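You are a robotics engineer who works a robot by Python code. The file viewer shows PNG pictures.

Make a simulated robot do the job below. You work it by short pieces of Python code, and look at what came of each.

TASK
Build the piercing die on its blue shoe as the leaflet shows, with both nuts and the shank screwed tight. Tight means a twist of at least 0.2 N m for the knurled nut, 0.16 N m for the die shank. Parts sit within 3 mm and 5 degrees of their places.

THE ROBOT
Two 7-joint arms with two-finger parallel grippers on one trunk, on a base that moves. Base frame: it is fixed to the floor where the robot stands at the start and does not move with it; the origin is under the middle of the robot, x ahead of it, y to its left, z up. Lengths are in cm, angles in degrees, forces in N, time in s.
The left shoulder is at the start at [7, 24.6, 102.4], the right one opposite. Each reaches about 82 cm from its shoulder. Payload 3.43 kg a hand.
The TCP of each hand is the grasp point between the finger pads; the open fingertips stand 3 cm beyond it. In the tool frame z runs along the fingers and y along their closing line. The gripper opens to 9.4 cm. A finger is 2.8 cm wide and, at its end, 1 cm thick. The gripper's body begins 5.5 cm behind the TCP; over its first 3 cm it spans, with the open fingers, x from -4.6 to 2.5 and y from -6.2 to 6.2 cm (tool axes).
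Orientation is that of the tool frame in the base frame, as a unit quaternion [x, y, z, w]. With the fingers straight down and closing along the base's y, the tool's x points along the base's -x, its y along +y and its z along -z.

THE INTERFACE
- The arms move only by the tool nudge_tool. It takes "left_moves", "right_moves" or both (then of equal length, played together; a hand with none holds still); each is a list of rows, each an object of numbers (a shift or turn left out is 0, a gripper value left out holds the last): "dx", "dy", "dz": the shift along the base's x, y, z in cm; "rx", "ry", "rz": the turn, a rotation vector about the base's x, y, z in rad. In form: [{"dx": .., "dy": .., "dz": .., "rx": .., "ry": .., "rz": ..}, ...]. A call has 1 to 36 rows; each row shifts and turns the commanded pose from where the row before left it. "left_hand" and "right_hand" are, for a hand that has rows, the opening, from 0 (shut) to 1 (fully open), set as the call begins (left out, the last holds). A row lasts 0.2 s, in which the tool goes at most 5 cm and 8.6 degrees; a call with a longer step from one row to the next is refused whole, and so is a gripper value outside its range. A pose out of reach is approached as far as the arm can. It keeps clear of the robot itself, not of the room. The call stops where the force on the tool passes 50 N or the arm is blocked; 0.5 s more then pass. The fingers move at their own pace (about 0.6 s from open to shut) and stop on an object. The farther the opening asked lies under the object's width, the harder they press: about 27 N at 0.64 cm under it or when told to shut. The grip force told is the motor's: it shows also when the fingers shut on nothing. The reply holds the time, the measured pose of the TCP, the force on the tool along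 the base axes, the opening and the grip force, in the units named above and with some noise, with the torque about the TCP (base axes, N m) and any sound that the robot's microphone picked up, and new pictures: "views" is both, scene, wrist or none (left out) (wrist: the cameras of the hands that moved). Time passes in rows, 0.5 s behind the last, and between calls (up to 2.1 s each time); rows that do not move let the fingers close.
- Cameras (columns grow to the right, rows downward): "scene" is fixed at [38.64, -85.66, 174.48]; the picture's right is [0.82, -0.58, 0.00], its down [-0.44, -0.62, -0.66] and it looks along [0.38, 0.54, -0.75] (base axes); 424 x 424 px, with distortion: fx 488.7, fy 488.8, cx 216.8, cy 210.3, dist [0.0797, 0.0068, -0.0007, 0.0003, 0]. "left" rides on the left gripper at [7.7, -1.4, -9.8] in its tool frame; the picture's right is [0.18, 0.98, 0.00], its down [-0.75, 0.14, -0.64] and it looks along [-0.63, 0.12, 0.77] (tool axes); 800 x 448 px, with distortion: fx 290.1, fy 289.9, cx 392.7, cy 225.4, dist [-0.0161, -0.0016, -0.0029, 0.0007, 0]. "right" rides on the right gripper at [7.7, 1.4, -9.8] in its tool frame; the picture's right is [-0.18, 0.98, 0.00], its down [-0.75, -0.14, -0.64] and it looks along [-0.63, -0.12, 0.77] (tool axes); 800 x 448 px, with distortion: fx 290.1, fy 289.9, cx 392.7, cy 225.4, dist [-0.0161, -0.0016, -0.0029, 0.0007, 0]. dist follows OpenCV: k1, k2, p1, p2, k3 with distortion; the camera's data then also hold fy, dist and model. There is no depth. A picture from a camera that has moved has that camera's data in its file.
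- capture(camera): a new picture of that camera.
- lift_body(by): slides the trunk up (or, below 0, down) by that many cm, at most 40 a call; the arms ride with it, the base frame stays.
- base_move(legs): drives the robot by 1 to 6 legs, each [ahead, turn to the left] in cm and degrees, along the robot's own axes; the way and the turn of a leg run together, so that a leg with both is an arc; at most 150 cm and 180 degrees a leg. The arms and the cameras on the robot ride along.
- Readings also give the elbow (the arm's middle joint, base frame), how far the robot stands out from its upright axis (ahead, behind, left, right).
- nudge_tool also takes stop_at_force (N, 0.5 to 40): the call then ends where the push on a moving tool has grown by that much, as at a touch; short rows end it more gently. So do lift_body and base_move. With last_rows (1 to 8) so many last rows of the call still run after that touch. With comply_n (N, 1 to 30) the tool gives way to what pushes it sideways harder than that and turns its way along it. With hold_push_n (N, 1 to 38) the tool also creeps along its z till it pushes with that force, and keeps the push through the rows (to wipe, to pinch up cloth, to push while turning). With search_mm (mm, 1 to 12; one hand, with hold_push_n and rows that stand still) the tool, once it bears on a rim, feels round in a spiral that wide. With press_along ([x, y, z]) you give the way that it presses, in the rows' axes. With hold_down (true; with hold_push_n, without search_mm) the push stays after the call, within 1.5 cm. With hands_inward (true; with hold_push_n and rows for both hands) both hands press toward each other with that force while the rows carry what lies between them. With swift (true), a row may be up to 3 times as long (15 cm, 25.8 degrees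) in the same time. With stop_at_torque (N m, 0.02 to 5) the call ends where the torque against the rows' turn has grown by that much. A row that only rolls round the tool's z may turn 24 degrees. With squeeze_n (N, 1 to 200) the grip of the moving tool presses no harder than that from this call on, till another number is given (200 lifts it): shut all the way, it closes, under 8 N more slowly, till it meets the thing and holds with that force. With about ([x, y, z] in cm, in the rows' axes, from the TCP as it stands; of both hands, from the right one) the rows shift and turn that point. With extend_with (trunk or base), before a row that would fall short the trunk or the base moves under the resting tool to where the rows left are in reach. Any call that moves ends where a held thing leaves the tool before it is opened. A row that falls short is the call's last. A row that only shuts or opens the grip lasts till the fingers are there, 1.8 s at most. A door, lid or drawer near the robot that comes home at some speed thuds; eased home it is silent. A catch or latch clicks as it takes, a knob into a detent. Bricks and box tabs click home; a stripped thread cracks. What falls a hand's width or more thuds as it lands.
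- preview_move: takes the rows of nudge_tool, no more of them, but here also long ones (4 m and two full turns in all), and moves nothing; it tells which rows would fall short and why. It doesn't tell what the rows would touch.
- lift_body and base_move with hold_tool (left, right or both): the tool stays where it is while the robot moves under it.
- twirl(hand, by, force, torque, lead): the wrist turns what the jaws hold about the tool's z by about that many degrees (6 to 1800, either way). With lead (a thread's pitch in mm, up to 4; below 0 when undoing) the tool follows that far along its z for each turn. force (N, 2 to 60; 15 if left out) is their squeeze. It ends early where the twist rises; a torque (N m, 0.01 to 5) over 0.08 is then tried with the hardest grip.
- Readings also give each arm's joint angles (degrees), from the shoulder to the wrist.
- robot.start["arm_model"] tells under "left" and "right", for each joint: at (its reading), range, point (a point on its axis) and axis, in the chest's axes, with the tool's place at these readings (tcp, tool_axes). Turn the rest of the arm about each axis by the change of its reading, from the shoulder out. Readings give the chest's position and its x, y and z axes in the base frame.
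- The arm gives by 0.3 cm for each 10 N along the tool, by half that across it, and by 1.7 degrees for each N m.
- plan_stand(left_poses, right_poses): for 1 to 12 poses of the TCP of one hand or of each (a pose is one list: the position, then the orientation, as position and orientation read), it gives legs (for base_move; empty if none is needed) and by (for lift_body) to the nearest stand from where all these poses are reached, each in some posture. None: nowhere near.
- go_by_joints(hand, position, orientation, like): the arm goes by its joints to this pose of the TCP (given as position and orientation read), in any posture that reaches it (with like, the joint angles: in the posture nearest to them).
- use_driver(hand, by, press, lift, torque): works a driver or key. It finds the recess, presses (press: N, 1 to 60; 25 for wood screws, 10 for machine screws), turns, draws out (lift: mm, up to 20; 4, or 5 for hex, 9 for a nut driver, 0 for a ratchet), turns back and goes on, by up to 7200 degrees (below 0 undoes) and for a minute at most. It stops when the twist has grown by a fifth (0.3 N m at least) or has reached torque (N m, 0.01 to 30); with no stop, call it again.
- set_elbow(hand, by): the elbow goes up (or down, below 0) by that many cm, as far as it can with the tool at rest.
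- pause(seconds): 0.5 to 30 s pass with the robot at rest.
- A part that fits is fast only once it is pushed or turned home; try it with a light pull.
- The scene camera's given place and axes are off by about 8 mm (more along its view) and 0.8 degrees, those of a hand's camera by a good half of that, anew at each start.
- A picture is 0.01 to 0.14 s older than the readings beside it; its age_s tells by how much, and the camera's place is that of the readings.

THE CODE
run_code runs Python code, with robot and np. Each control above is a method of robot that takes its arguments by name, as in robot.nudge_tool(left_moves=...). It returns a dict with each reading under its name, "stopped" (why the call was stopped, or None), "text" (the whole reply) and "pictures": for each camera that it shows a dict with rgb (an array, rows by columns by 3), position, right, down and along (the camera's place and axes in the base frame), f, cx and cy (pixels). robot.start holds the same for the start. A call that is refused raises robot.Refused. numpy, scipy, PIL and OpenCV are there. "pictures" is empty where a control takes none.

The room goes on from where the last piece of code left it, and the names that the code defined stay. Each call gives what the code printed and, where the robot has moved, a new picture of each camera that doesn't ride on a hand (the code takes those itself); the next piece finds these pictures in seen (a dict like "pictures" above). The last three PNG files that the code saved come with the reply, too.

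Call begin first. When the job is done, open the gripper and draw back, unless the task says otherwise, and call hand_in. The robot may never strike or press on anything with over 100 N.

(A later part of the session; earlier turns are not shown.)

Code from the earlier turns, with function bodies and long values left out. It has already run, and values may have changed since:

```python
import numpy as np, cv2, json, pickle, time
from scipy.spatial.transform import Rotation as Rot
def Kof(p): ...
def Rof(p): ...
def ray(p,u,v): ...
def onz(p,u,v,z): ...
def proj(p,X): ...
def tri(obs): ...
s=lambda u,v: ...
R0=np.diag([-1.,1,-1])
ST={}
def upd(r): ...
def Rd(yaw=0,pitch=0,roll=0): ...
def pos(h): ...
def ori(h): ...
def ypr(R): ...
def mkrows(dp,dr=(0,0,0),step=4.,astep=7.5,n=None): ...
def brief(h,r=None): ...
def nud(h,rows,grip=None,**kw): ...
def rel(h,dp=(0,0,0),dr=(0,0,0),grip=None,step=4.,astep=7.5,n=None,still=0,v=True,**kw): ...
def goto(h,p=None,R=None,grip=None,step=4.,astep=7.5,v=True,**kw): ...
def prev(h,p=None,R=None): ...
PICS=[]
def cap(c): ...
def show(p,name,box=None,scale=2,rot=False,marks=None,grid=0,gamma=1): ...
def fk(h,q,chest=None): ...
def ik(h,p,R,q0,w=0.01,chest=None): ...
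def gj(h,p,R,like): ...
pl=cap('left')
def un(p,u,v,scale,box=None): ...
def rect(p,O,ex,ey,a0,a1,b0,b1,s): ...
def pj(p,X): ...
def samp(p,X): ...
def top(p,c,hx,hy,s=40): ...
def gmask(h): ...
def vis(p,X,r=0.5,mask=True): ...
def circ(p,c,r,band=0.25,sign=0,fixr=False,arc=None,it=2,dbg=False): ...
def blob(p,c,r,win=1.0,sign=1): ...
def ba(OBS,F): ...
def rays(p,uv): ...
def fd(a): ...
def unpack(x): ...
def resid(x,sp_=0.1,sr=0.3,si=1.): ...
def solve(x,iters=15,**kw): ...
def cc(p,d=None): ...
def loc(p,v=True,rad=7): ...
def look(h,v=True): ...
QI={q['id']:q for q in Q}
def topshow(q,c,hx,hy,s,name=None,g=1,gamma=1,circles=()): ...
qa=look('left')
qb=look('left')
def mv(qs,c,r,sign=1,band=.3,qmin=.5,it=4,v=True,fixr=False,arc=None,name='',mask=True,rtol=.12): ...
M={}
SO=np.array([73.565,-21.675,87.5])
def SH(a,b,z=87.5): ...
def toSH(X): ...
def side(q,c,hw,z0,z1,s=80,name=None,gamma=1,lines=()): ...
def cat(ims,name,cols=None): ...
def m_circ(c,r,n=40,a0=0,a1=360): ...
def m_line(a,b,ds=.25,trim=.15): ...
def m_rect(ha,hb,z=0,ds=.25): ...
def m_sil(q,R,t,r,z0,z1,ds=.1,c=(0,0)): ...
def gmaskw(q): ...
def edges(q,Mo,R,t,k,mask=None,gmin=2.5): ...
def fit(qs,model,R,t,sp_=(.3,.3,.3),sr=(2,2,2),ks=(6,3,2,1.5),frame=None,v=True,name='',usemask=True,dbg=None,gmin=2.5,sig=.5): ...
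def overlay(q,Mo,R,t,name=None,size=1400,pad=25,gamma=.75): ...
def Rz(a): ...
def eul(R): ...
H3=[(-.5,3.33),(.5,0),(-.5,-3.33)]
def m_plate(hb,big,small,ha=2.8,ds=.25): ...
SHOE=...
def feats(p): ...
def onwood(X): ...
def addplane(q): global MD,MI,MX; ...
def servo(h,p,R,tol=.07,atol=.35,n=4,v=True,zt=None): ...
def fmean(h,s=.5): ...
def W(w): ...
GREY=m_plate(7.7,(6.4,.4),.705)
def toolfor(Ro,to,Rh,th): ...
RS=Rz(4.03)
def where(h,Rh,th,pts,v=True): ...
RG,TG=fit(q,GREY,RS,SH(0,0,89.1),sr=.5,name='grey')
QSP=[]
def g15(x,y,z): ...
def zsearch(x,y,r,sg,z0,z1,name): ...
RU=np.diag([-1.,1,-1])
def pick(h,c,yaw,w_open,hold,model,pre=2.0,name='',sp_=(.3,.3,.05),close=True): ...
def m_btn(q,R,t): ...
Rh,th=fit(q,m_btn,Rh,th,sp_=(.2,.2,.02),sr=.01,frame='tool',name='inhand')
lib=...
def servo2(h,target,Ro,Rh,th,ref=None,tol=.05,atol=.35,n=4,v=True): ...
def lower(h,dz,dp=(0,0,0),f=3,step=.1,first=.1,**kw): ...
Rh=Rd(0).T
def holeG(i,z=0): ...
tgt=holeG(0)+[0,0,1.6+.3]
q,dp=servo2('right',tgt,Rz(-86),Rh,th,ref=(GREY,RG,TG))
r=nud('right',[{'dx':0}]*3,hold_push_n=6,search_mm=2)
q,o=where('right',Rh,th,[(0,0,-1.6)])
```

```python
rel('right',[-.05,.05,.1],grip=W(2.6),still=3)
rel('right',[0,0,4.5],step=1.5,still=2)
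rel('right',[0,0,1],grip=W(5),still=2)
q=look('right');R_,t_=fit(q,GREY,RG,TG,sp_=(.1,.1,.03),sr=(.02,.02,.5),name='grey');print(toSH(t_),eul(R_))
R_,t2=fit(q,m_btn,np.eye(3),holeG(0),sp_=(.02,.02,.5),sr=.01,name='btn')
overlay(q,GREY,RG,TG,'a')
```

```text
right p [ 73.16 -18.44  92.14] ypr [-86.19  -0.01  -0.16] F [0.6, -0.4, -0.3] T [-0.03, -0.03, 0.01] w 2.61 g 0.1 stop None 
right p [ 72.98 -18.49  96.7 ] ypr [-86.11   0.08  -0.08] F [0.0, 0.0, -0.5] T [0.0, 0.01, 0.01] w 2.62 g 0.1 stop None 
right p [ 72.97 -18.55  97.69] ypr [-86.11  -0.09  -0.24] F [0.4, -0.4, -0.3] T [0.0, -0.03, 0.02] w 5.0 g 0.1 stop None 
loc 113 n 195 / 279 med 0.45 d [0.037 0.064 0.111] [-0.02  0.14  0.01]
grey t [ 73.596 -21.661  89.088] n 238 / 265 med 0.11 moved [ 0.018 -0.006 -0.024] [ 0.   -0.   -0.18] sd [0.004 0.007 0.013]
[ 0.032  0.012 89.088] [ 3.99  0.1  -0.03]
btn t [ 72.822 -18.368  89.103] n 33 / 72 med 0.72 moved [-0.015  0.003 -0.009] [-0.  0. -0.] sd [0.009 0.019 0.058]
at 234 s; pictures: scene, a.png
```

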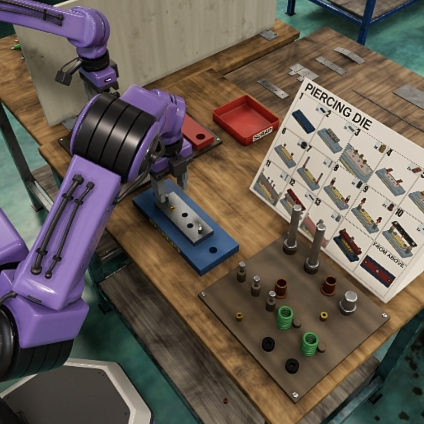

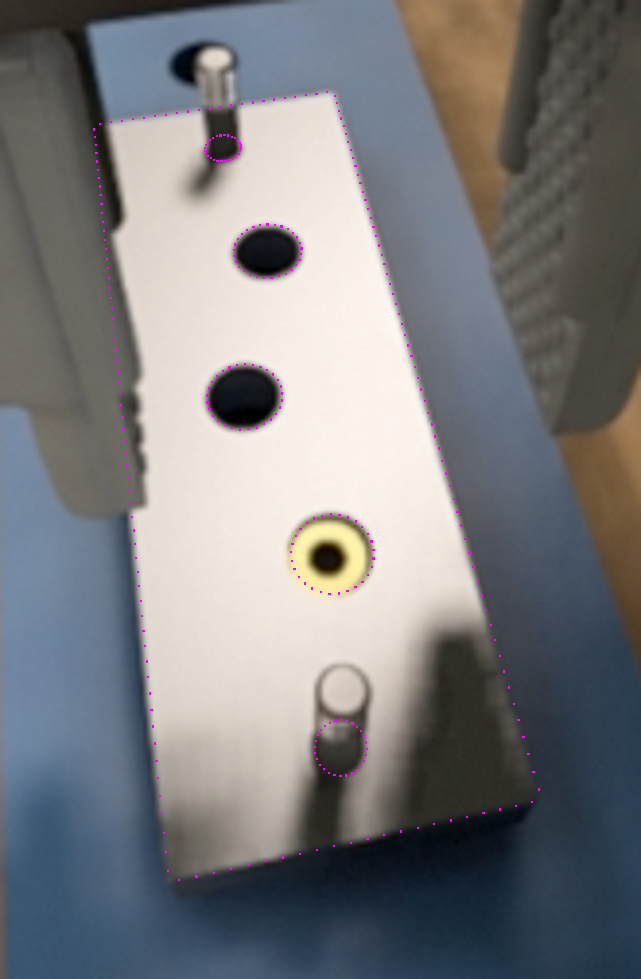

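```python
RG,TG=Rz(4.05),SH(.025,.012,89.1)
def getbtn(n):
    c=M[n][0].copy();c[2]=87.72
    goto('right',[c[0],c[1],99],Rd(4),step=3,v=False)
    q,t_,off=pick('right',c,4,3.0,2.25,m_btn,name=n,sp_=(.3,.3,.03))
    if np.linalg.norm(off[:2])>.2: raise Exception('off centre')
    rel('right',grip=0,still=5)
    rel('right',[0,0,99-pos('right')[2]],step=1.5,still=2,v=False)
    q=look('right',False);Rh,th=fit(q,m_btn,q['Rt'].T@Rz(4),[off[0],0.02,off[2]],sp_=(.1,.02,.02),sr=.01,frame='tool',name='inhand')
    overlay(q,m_btn(q,0,0),q['Rt']@Rh,q['T']+q['Rt']@th,'b',pad=50,size=700)
    return Rd(0).T,th
def putbtn(i,yaw):
    tgt=holeG(i)+[0,0,1.6+.25]
    goto('right',[tgt[0],tgt[1],99],Rd(yaw),step=3,v=False)
    goto('right',tgt+[0,0,2.24+.7],Rd(yaw),step=2,still=2,v=False)
    q,dp=servo2('right',tgt,Rz(yaw),Rh,th,ref=(GREY,RG,TG),n=3)
    r=lower('right',.9+min(-dp[2],.1),dp,f=3)
    q,o=where('right',Rh,th,[(0,0,-1.6)]);print('hole',toSH(holeG(i)))
    return o[0]
Rh,th=getbtn('b2');o=putbtn(1,4)
```

```text
b2 t [ 69.434 -48.886  87.716] n 65 / 72 med 0.15 moved [-0.001 -0.004 -0.004] [0. 0. 0.] sd [0.016 0.007 0.029]
right p [ 69.51 -48.95  90.1 ] ypr [ 3.9   0.11 -0.12] F [0.8, -0.2, 0.1] T [-0.04, 0.0, -0.04] w 3.03 g 0.1 stop None 
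b2 t [ 69.458 -48.9    87.709] n 54 / 72 med 0.26 moved [ 0.023 -0.014 -0.007] [ 0.  0. -0.] sd [0.02  0.008 0.029]
in tool [ 0.027 -0.039  2.304]
right p [ 69.52 -48.96  90.08] ypr [ 3.9   0.11 -0.12] F [0.2, 0.0, 0.5] T [-0.02, -0.02, -0.02] w 1.3 g 27.0 stop None 
inhand t [0.004 0.013 2.303] n 32 / 42 med 0.21 moved [ 0.023 -0.007  0.001] [0. 0. 0.] sd [0.014 0.009 0.02 ]
servo 1 err [0.001 0.002 0.021] [-0.16 -0.23  0.15] bias [ 0.018 -0.017 -0.06 ]
right p [ 74.17 -21.61  92.67] ypr [ 3.9  -0.22  0.24] F [-0.5, -0.8, -0.7] T [0.02, 0.02, -0.02] w 1.3 g 26.8 stop stopped in row 7 (right hand): the force on the tool changed by as much as was asked; the commanded pose now lies on the row's line, as far along as the tool got 
where [ 0.527  0.028 88.925] [3.85 0.25 0.17]
hole [ 0.525  0.012 89.1  ]
at 249 s; pictures: scene, b.png
```

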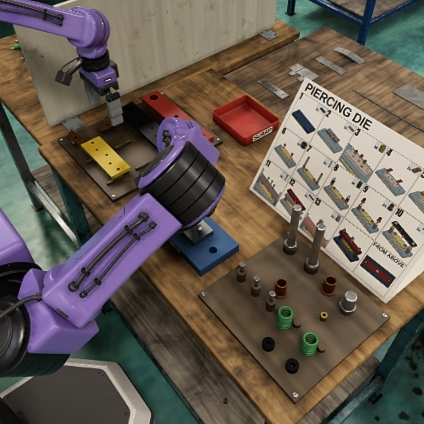

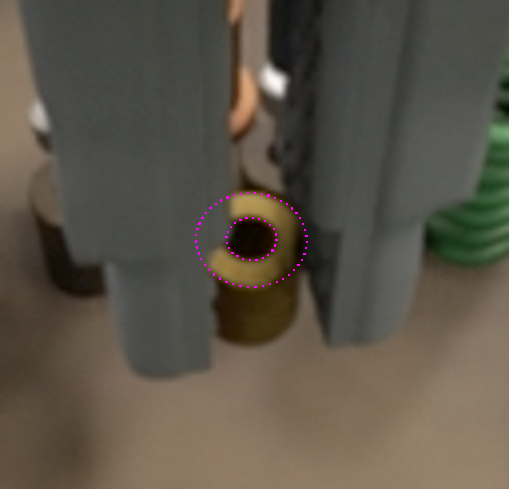

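```python
r=lower('right',.55,f=6)
q,o=where('right',Rh,th,[(0,0,-1.6)]);print(fmean('right'))
def relbtn(i):
    global RG,TG
    rel('right',grip=W(2.4),still=3,v=False)
    rel('right',[0,0,4.5],step=1.5,still=0,v=False)
    rel('right',[0,0,1],grip=W(5),still=2,v=False)
    q=look('right');R_,t_=fit(q,GREY,RG,TG,sp_=(.1,.1,.03),sr=(.02,.02,.5),name='grey');print(toSH(t_),eul(R_))
    overlay(q,GREY,R_,t_,'a')
if o[0][2]<88.65: relbtn(1)
```

```text
right p [ 74.13 -21.62  92.41] ypr [ 3.78 -0.11  0.12] F [3.3, -0.3, 1.2] T [0.02, -0.1, 0.0] w 1.3 g 26.6 stop None 
where [ 0.511  0.02  88.497] [3.85 0.04 0.14]
(array([ 2.6, -0.7,  0.3]), array([-0.02, -0.12, -0.02]))
loc 121 n 204 / 270 med 0.31 d [ 0.016  0.08  -0.013] [-0.08  0.01  0.03]
grey t [ 73.58  -21.647  89.104] n 226 / 281 med 0.11 moved [-0.008  0.015  0.004] [ 0. -0. -0.] sd [0.005 0.004 0.011]
[ 0.017  0.027 89.104] [ 4.05 -0.    0.  ]
at 254 s; pictures: scene, a.png
```

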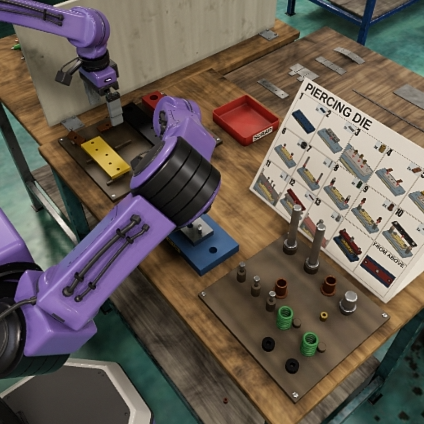

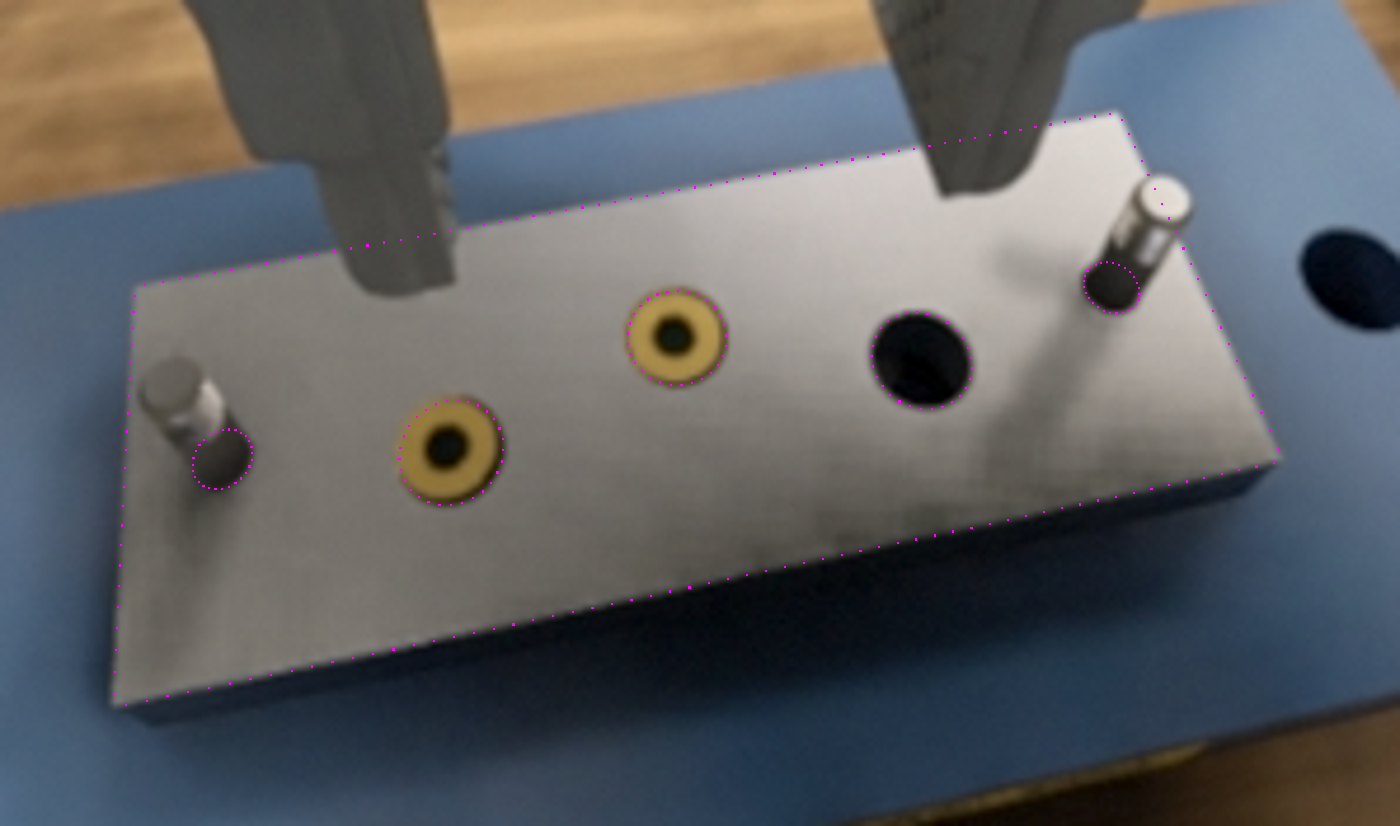

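```python
Rh,th=getbtn('b3')
goto('right',[76,-40,100],Rd(50),step=3,v=False)
o=putbtn(2,94);print(ST['right_joint angles'])
```

```text
b3 t [ 83.206 -58.432  87.717] n 61 / 72 med 0.2 moved [-0.019 -0.013 -0.003] [ 0.  0. -0.] sd [0.017 0.008 0.029]
right p [ 83.34 -58.38  90.01] ypr [4.01 0.35 0.22] F [0.5, 0.6, 0.4] T [-0.02, 0.0, -0.01] w 2.97 g 0.1 stop None 
b3 t [ 83.221 -58.438  87.715] n 61 / 72 med 0.26 moved [ 0.015 -0.005 -0.003] [ 0. -0.  0.] sd [0.019 0.008 0.029]
in tool [0.044 0.01  2.336]
right p [ 83.35 -58.39  89.98] ypr [4.01 0.35 0.22] F [0.1, 0.2, 0.6] T [-0.02, 0.0, -0.02] w 1.22 g 27.3 stop None 
inhand t [-0.007  0.018  2.335] n 23 / 35 med 0.33 moved [ 0.05  -0.002  0.002] [-0. -0. -0.] sd [0.016 0.01  0.02 ]
servo 3 err [ 0.016 -0.031  0.038] [-0.24  0.2  -0.29] bias [-0.014  0.026 -0.014]
right p [ 73.41 -25.02  92.31] ypr [94.3   0.16 -0.01] F [0.8, 1.0, -0.7] T [0.0, -0.01, 0.0] w 1.22 g 27.0 stop None 
where [-0.413 -3.284 88.369] [94.27 -0.18 -0.21]
hole [-0.474 -3.318 89.1  ]
[114.2, 23.3, 58.6, 102.4, -49.3, -77.5, 0.1]
at 273 s; pictures: scene, b.png
```

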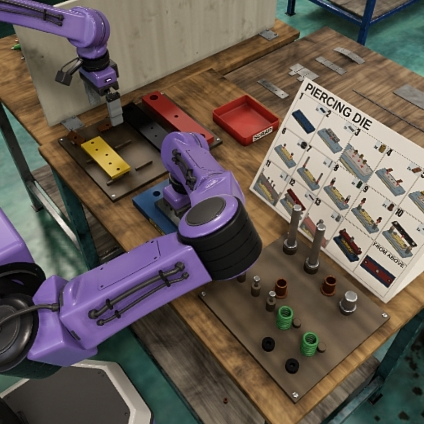

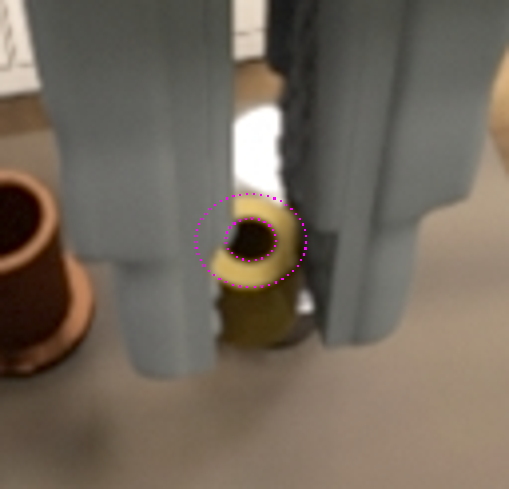

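```python
relbtn(2);QB=[cc(PICS[-1])]
QB=[look('right',False)]
for P_,y,pt in [([72,-24,97],40,5),([69,-21,96],4,22),([74,-20,97],-20,-5)]:
    goto('right',P_,Rd(y,pt),grip=1,still=3,v=False);QB.append(look('right',False))
for i in range(3):
    c,r_=mv(QB,holeG(i),.3,band=.15,name='btn%d'%i);print(toSH(c))
overlay(QB[2],GREY,RG,TG,'b')
```

```text
loc 130 n 176 / 267 med 0.48 d [ 0.084 -0.046  0.059] [ 0.17 -0.11 -0.08]
grey t [ 73.592 -21.64   89.088] n 232 / 305 med 0.16 moved [ 0.004  0.021 -0.012] [-0.   -0.   -0.13] sd [0.004 0.007 0.013]
[ 0.029  0.033 89.088] [ 3.92 -0.   -0.  ]
btn0 [ 72.94  -18.306  89.068] r 0.292 n 4 e 0.016 0.031
[-0.387  3.405 89.068]
btn1 [ 74.097 -21.584  89.07 ] r 0.295 n 4 e 0.013 0.018
[ 0.537  0.053 89.07 ]
btn2 [ 73.384 -25.058  89.06 ] r 0.315 n 4 e 0.014 0.021
[-0.419 -3.362 89.06 ]
at 282 s; pictures: scene, a.png, b.png
```

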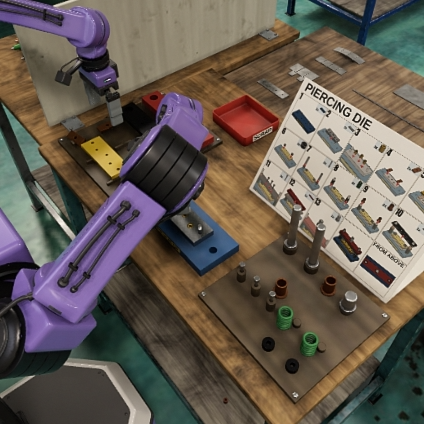

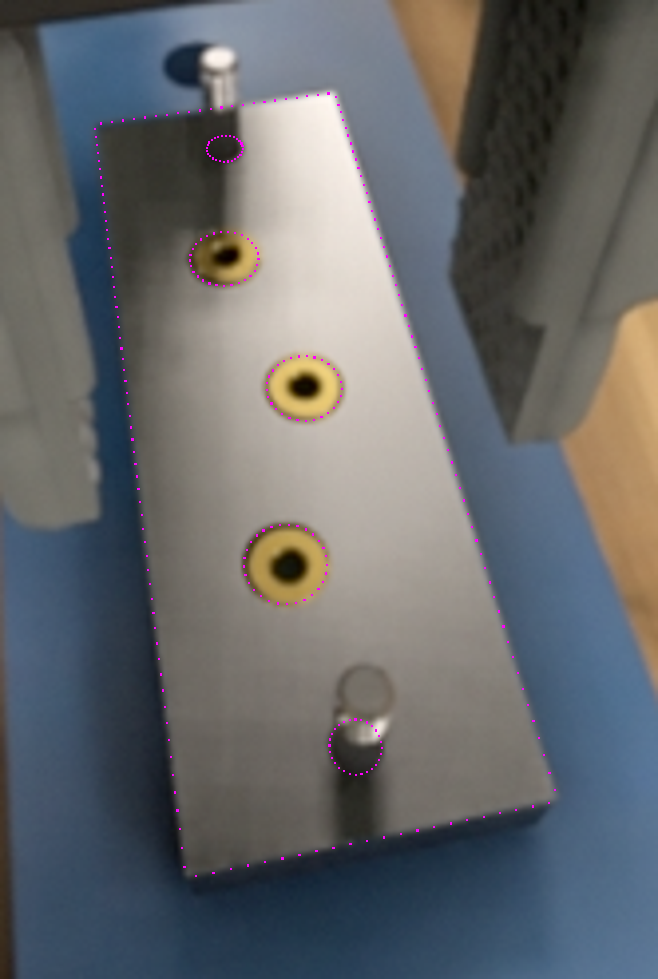

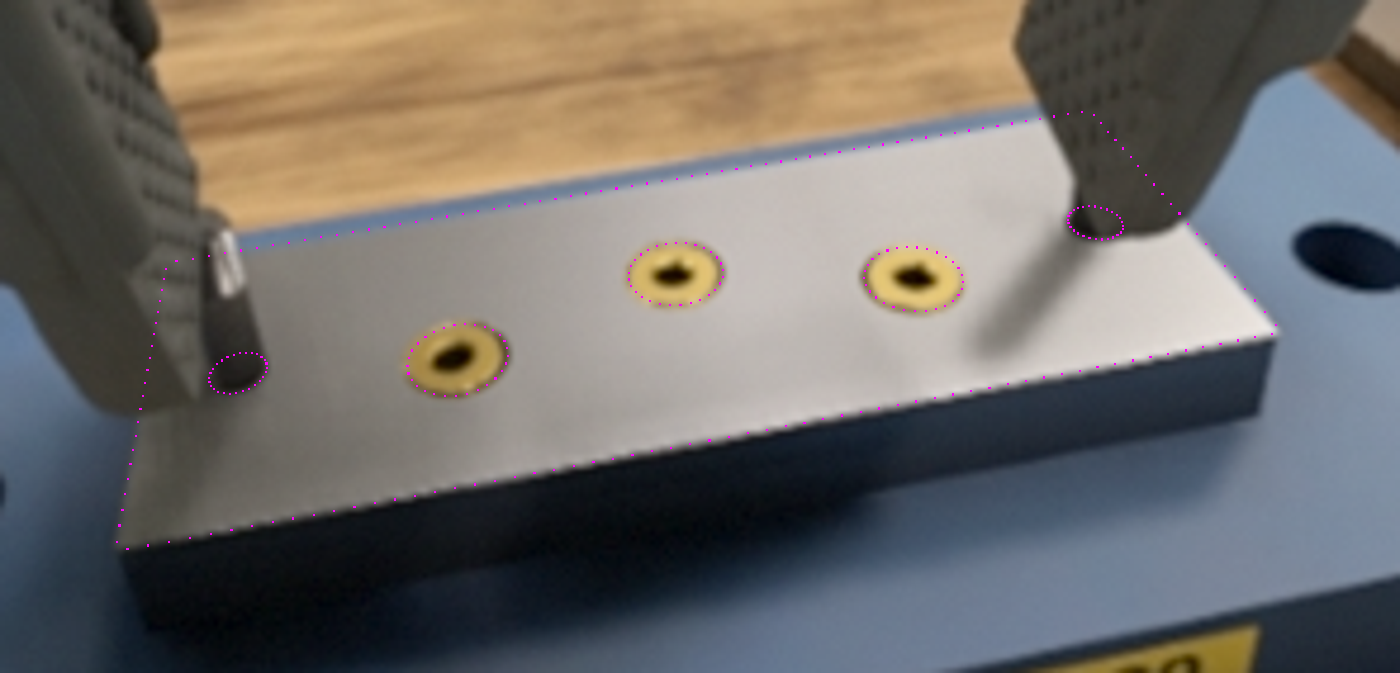

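```python
goto('right',[72,-30,101],Rd(4));goto('right',[68,-50,104],Rd(4))
SPC=np.vstack([m_rect(2.8,1.2,0,.15),m_circ((0,0,0),.4,28)])
R2,t2=fit(QSP+[qb,QI[33]],SPC,Rz(4),[74.7,19.15,87.7],sp_=.2,sr=2,name='sp2',dbg='a');print(eul(R2))
R1=Rz(104)@Rot.from_euler('x',-25,degrees=True).as_matrix()
R1,t1=fit(QSP+[qa,QI[47]],SPC,R1,[65.5,19.8,87.55],sp_=.3,sr=10,ks=(8,6,4,3,2,1.5),name='sp1',dbg='b');print(eul(R1))
print(tri([un(QSP[1],1137-800,319,1),un(QSP[2],351,739-448,1),un(QSP[4],345,1270-896,1),un(QSP[0],267,412,1)]))
cat([side(qa,[65.5,19.8],4,85,90,130,gamma=.6),side(QSP[3],[65.5,19.8],3,85,90,130,gamma=.6),side(QSP[2],[71.9,19],2,85,90,130,gamma=.6)],'c',2)
```

```text
right p [ 72.01 -29.73 100.95] ypr [3.78 0.24 0.34] F [-0.3, 0.1, -0.2] T [0.01, 0.02, -0.02] w 9.39 g 0.1 stop None 
right p [ 68.11 -50.25 103.95] ypr [ 3.67 -0.24 -0.22] F [-0.5, 0.3, 0.5] T [0.02, -0.03, -0.01] w 9.39 g 0.0 stop None 
sp2 t [74.697 19.089 87.797] n 786 / 820 med 0.17 moved [-0.008 -0.061  0.097] [ 1.99 -0.31 -0.11] sd [0.005 0.004 0.008]
[ 3.88 -0.3   1.99]
sp1 t [65.486 19.869 87.331] n 703 / 908 med 0.29 moved [ 0.071  0.09  -0.2  ] [-2.88  0.8  -0.11] sd [0.005 0.003 0.008]
[103.55   0.67 -27.89]
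(array([65.484, 19.891, 87.31 ]), [0.057, 0.012, 0.037, 0.015])
at 286 s; pictures: scene, a.png, b.png
```

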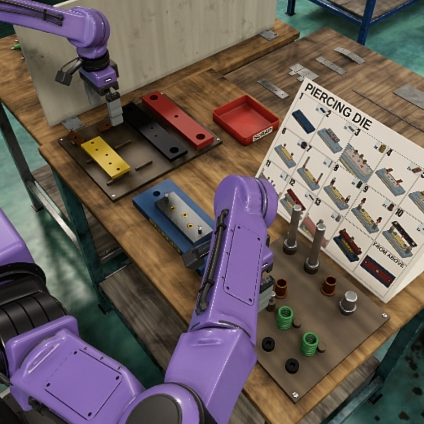

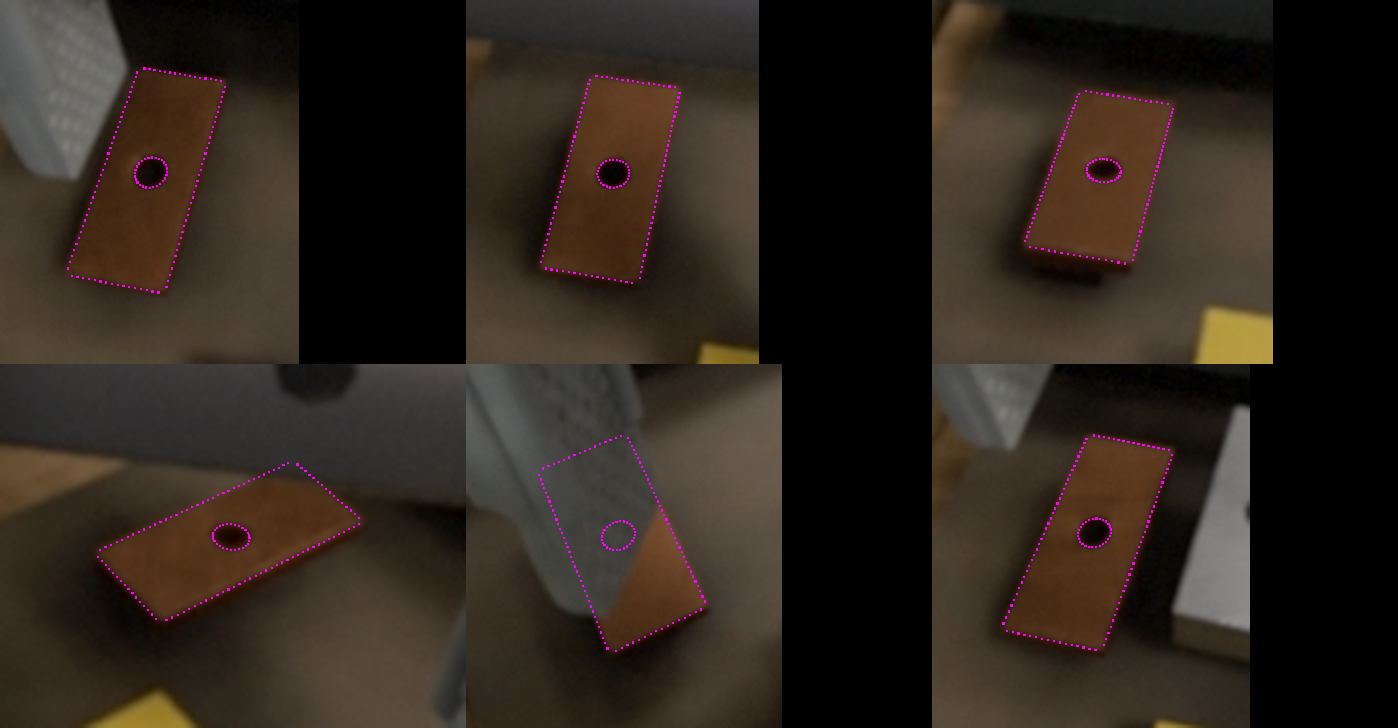

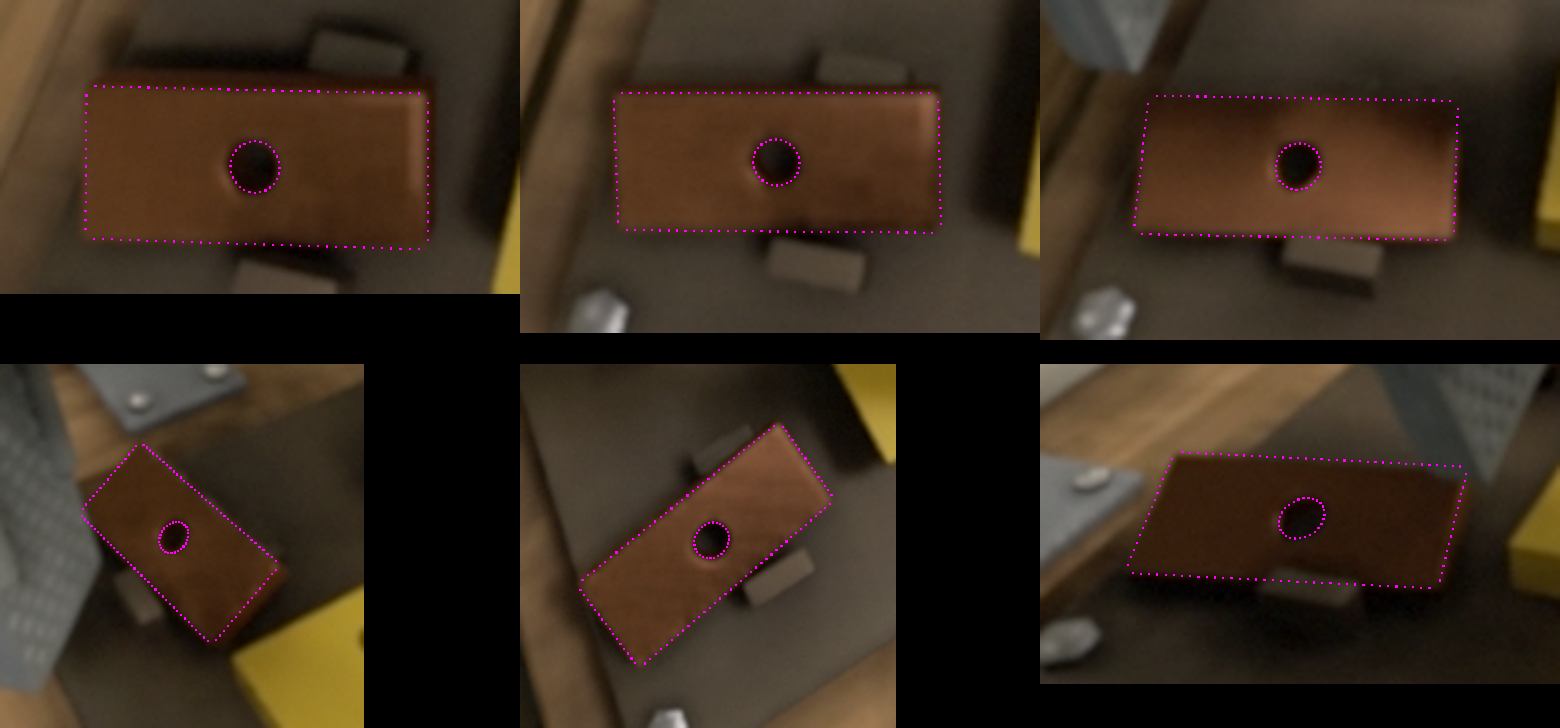

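```python
print('board',onz(*un(QSP[1],981-800,303,1),85),onz(*un(QSP[0],113,372,1),85),onz(*un(QSP[0],232,183,1),85))
print('top',tri([s(36,58),un(pl,0,168,1.6)]))
print(onz(*s(150,378),85))
q=np.array(ST['left_joint angles']);print(q)
n1=R1[:,2];Rt1=R1@Rz(-90)@R0;print(ypr(Rt1),n1)
for P_,R_ in [(t1+n1*2.45,Rt1),(t1+n1*8,Rt1),(t2+[0,0,2.5],Rd(4))]:
    q2,e=ik('left',P_,R_,q);print(q2.round(0),round(e,2),fk('left',q2)[2][3:6].round(0).tolist())
prev('left',t1+n1*8,Rt1)
cat([side(qa,[65.5,19.8],3.5,85,90,110,gamma=.6),side(QSP[3],[65.5,19.8],3,85,90,110,gamma=.6),side(QSP[2],[71.9,19],2,85,90,110,gamma=.6)],'c',2)
```

```text
board [63.782 32.894 85.   ] [64.381 32.611 85.   ] [81.146 33.317 85.   ]
top (array([ 62.356,   7.251, 124.429]), [5.024, 5.024])
[63.246 30.747 85.   ]
[146.8  51.5  32.2 108.8 -35.9 -87.6  62.2]
[13.9   27.885 -0.755] [-0.457 -0.1    0.884]
[ 170.   45.  -25.  136. -121.  -25.   96.] 0.0 [[37.0, 25.0, 133.0], [44.0, 24.0, 125.0], [56.0, 18.0, 106.0]]
[169.  13. -29. 143. -51.   8.  26.] 0.0 [[39.0, 11.0, 141.0], [45.0, 14.0, 132.0], [53.0, 17.0, 111.0]]
[130.  56.  29.  97. -49. -75.  46.] 0.0 [[45.0, 27.0, 123.0], [56.0, 26.0, 119.0], [75.0, 19.0, 109.0]]
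every row is in reach
at 286 s; pictures: scene, c.png
```

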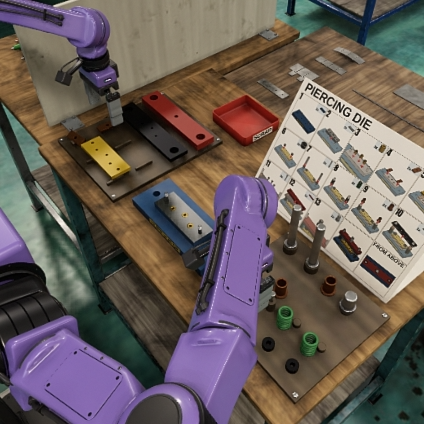

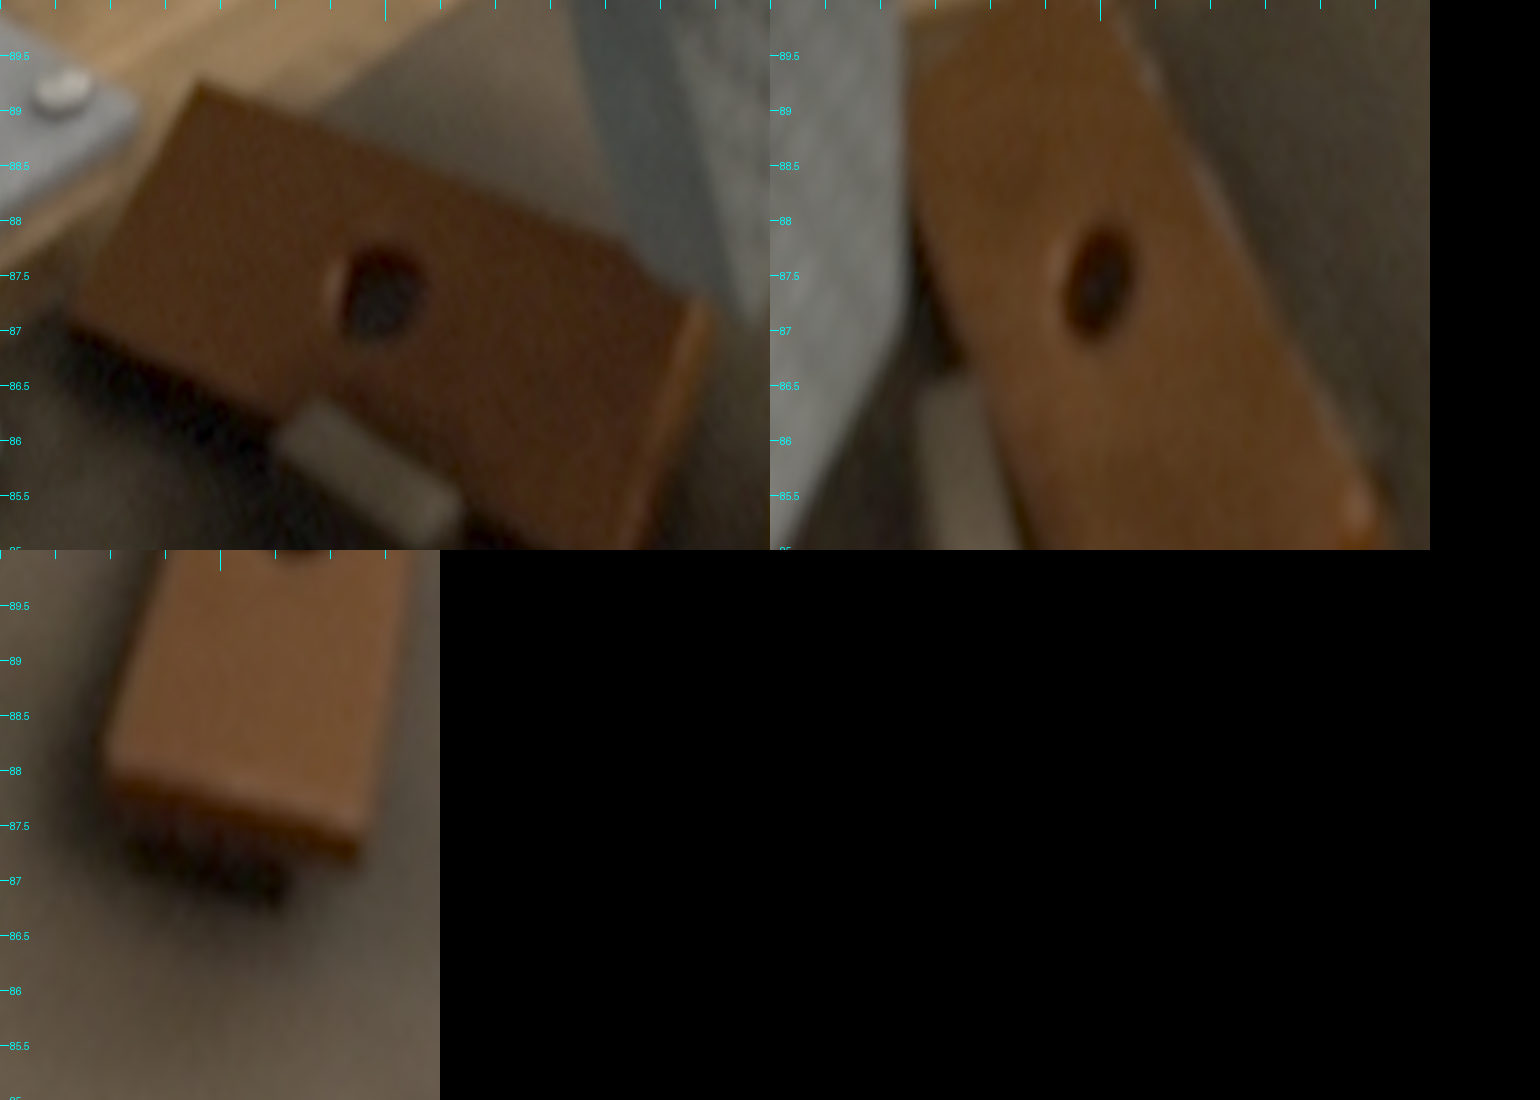

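```python
R2=Rz(3.9)
goto('left',t2+[0,0,9],Rd(3.9),grip=W(3.8),step=3,v=False)
goto('left',t2+[0,0,4.5],Rd(3.9),step=2,still=2,v=False)
q=look('left');R_,t_=fit(q,SPC,R2,t2,sp_=(.2,.2,.04),sr=(.3,.3,1),name='sp2')
dp=t_+[0,0,2.5]-q['T'];dr=Rot.from_matrix(Rd(eul(R_)[0])@q['Rt'].T).as_rotvec()
r=nud('left',mkrows([dp[0],dp[1],-.2],dr,step=.5)+mkrows([0,0,dp[2]+.2],step=.4)+[{'dx':0}],stop_at_force=4);brief('left',r)
q=look('left');R_,t_=fit(q,SPC,R_,t_,sp_=(.2,.2,.2),sr=(.3,.3,1),name='sp2');Rh=q['Rt'].T@R_;th=q['Rt'].T@(t_-q['T']);print(th,eul(Rh))
overlay(q,SPC,R_,t_,'a',pad=50)
```

```text
loc 135 n 6 / 18 med 0.97 d [0.085 0.044 0.023] [-0.   -0.05 -0.05]
sp2 t [74.685 19.073 87.842] n 117 / 134 med 0.14 moved [-0.013 -0.015  0.045] [ 0.08 -0.16 -0.14] sd [0.016 0.007 0.03 ]
left p [74.64 19.   90.25] ypr [ 3.55 -0.13 -0.34] F [0.6, 0.0, -0.3] T [0.0, -0.02, 0.0] w 3.8 g 0.1 stop None 
loc 136 n 2 / 15 med 1.48 d [-0.036  0.004  0.033] [ 0.01  0.   -0.01]
sp2 t [74.617 19.026 87.96 ] n 133 / 134 med 0.12 moved [-0.07  -0.042  0.118] [0.08 0.29 0.5 ] sd [0.02  0.006 0.032]
[0.092 0.04  2.377] [ 179.41   -0.12 -179.45]
at 290 s; pictures: scene, a.png
```

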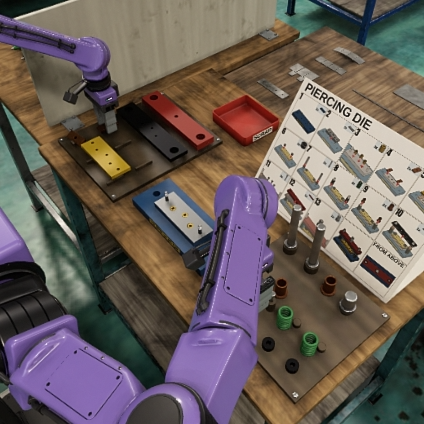

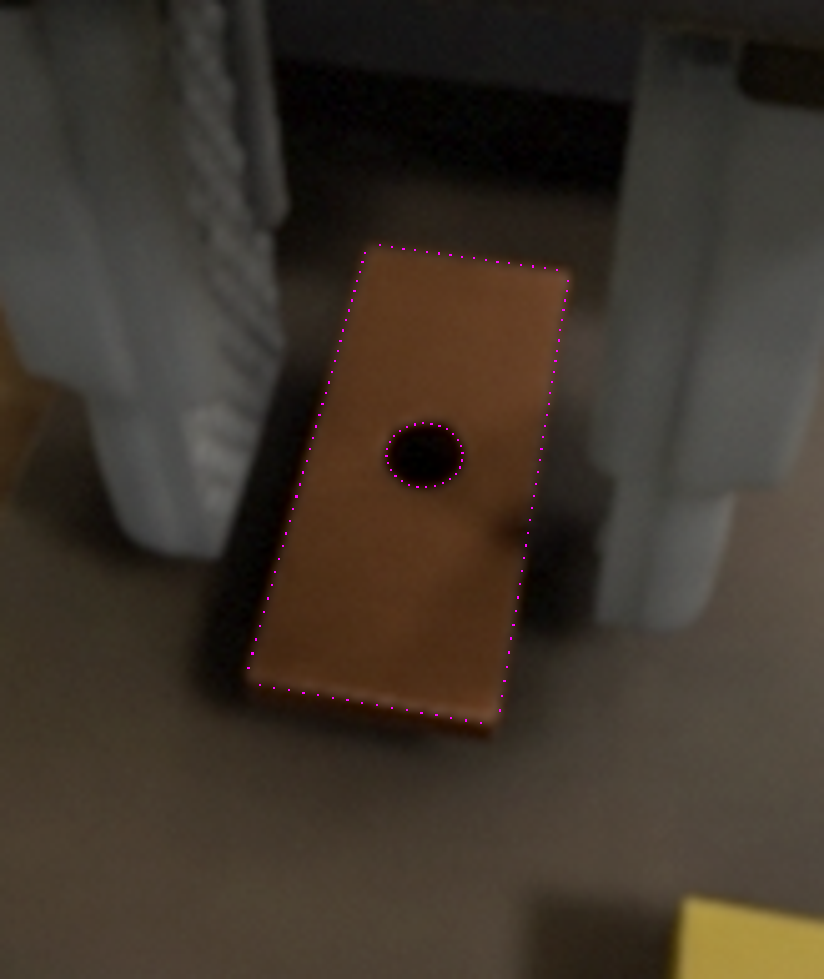

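```python
rel('left',grip=0,still=5)
q=look('left',False);Rh,th=fit(q,SPC,Rd(0).T,[.03,.02,2.47],sp_=(.2,.1,.02),sr=(.3,1,1),frame='tool',name='inhand');print(eul(Rh))
rel('left',[0,0,8],step=1.5,still=1)
goto('left',SH(0,-6.4,98),Rd(4),step=3,still=2)
q=look('left');Rh,th=fit(q,SPC,Rh,th,sp_=(.2,.1,.02),sr=(.3,1,1),frame='tool',name='inhand');print(eul(Rh))
q,dp=servo2('left',SH(0,-6.4,91.8+.6+.3),RS,Rh,th,ref=(SHOE,RS,SO),n=3,atol=.5)
overlay(q,SPC,q['Rt']@Rh,q['T']+q['Rt']@th,'a',pad=50)
```

```text
left p [74.64 19.   90.24] ypr [ 3.55 -0.13 -0.34] F [-1.0, 0.5, -0.4] T [0.02, 0.04, -0.01] w 2.32 g 27.1 stop None 
inhand t [0.023 0.028 2.466] n 69 / 79 med 0.12 moved [0.007 0.008 0.004] [ 0.06 -0.41  0.2 ] sd [0.013 0.008 0.019]
[ 179.8     0.41 -179.94]
left p [74.58 19.09 98.28] ypr [ 3.55 -0.13 -0.34] F [1.0, -0.9, -0.7] T [-0.04, -0.01, 0.02] w 2.32 g 27.1 stop None 
left p [ 74.   -28.08  97.91] ypr [ 4.01  0.45 -0.13] F [0.5, 1.3, 0.2] T [-0.01, 0.0, 0.02] w 2.32 g 27.0 stop None 
loc 138 n 109 / 165 med 0.51 d [-0.096  0.112  0.07 ] [ 0.04 -0.06 -0.03]
inhand t [0.019 0.005 2.465] n 71 / 79 med 0.1 moved [ 0.003 -0.023  0.001] [ 0.03  0.12 -0.13] sd [0.012 0.007 0.019]
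[ 179.93    0.29 -179.91]
servo 3 err [0.028 0.052 0.044] [ 0.15 -0.19 -0.12] bias [-0.    -0.009  0.031]
at 300 s; pictures: scene, a.png
```

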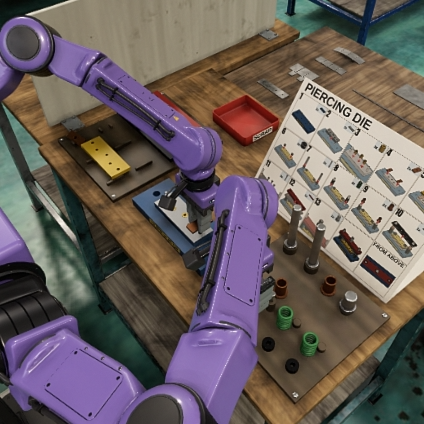

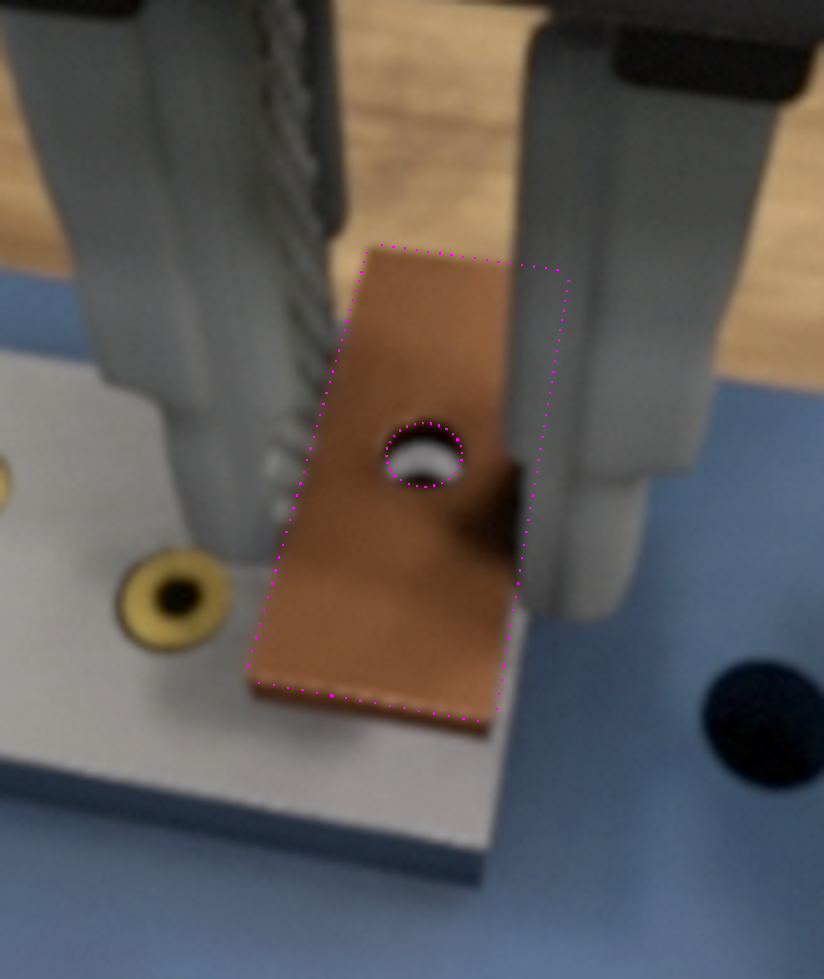

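```python
r=lower('left',1.3,dp,f=4)
q,o=where('left',Rh,th,[(0,0,0)])
if not r['stopped']:
    r=lower('left',2.2,SH(0,-6.4)-SH(*o[0][:2]),f=5,step=.12)
    q,o=where('left',Rh,th,[(0,0,0)])
print(fmean('left'))
overlay(q,SPC,q['Rt']@Rh,q['T']+q['Rt']@th,'a',pad=50)
```

```text
left p [ 73.99 -28.17  93.93] ypr [ 4.01 -0.35 -0.1 ] F [-0.1, 0.8, 0.1] T [0.01, 0.01, 0.02] w 2.32 g 26.7 stop None 
where [-0.046 -6.4   91.431] [ 4.14  0.12 -0.09]
left p [ 73.95 -28.05  92.23] ypr [ 4.13 -0.35 -0.22] F [-0.7, 0.4, 0.4] T [-0.01, -0.01, 0.02] w 2.32 g 26.6 stop stopped in row 19 (left hand): the force on the tool changed by as much as was asked; the commanded pose now lies on the row's line, as far along as the tool got 
where [ 0.03  -6.415 89.657] [ 4.17  0.03 -0.05]
(array([-0.8,  0. ,  0. ]), array([-0.01, -0.03,  0.01]))
at 307 s; pictures: scene, a.png
```

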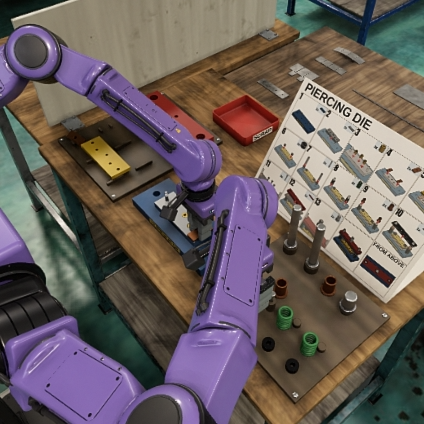

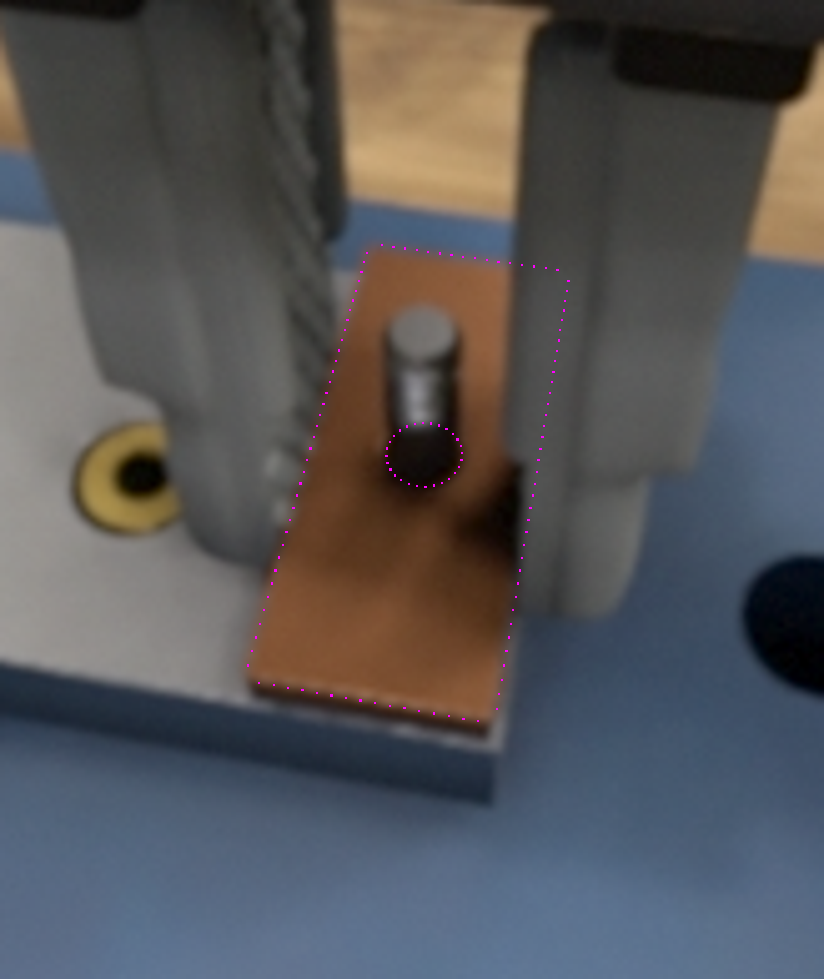

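```python
rel('left',[0,0,.05],grip=W(3.4),still=3,v=False)
rel('left',[0,0,4],step=1.5,v=False)
rel('left',[0,1,1],grip=W(6.2),still=2,v=False)
q=look('left');R_,t_=fit(q,SPC,RS,SH(0,-6.4,89.55),sp_=(.05,.05,.3),sr=(.1,.1,3),name='sp');print(toSH(t_),eul(R_))
overlay(q,SPC,R_,t_,'a',pad=50)
goto('left',[70,0,99],Rd(8),step=3,v=False)
Rt1=Rd(13.6,18)
goto('left',t1-Rt1[:,2]*9,Rt1,step=3,still=1)
goto('left',t1-Rt1[:,2]*4.8,Rt1,step=2,still=2);print(ST['left_joint angles'])
q=look('left');R_,t_=fit(q,SPC,R1,t1,sp_=(.2,.2,.05),sr=(1,1,1),name='sp1');print(eul(R_))
overlay(q,SPC,R_,t_,'b',pad=90)
```

```text
loc 145 n 161 / 223 med 0.37 d [-0.006  0.004  0.018] [-0.01  0.04 -0.03]
sp t [ 74.034 -28.043  89.637] n 84 / 133 med 0.23 moved [0.02  0.015 0.087] [-0.    0.01  0.23] sd [0.02  0.007 0.043]
[ 0.02  -6.385 89.637] [ 4.26  0.01 -0.  ]
left p [62.75 19.45 96.02] ypr [13.67 17.91 -0.41] F [0.2, -0.3, 0.6] T [-0.03, 0.03, -0.01] w 6.17 g 0.0 stop None 
left p [64.   19.62 91.9 ] ypr [13.6  18.08  0.05] F [0.7, -0.3, 0.2] T [0.0, 0.01, -0.02] w 6.17 g 0.0 stop None 
[149.8, 112.7, 29.5, 132.4, -84.8, -105.1, 71.7]
loc 146 n 4 / 15 med 1.47 d [-0.027 -0.013  0.099] [0.02 0.03 0.03]
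sp1 t [65.506 19.944 87.304] n 79 / 122 med 0.31 moved [ 0.068 -0.021 -0.04 ] [ 1.17  0.05 -0.51] sd [0.011 0.017 0.045]
[103.08   0.48 -26.72]
at 317 s; pictures: scene, a.png, b.png
```

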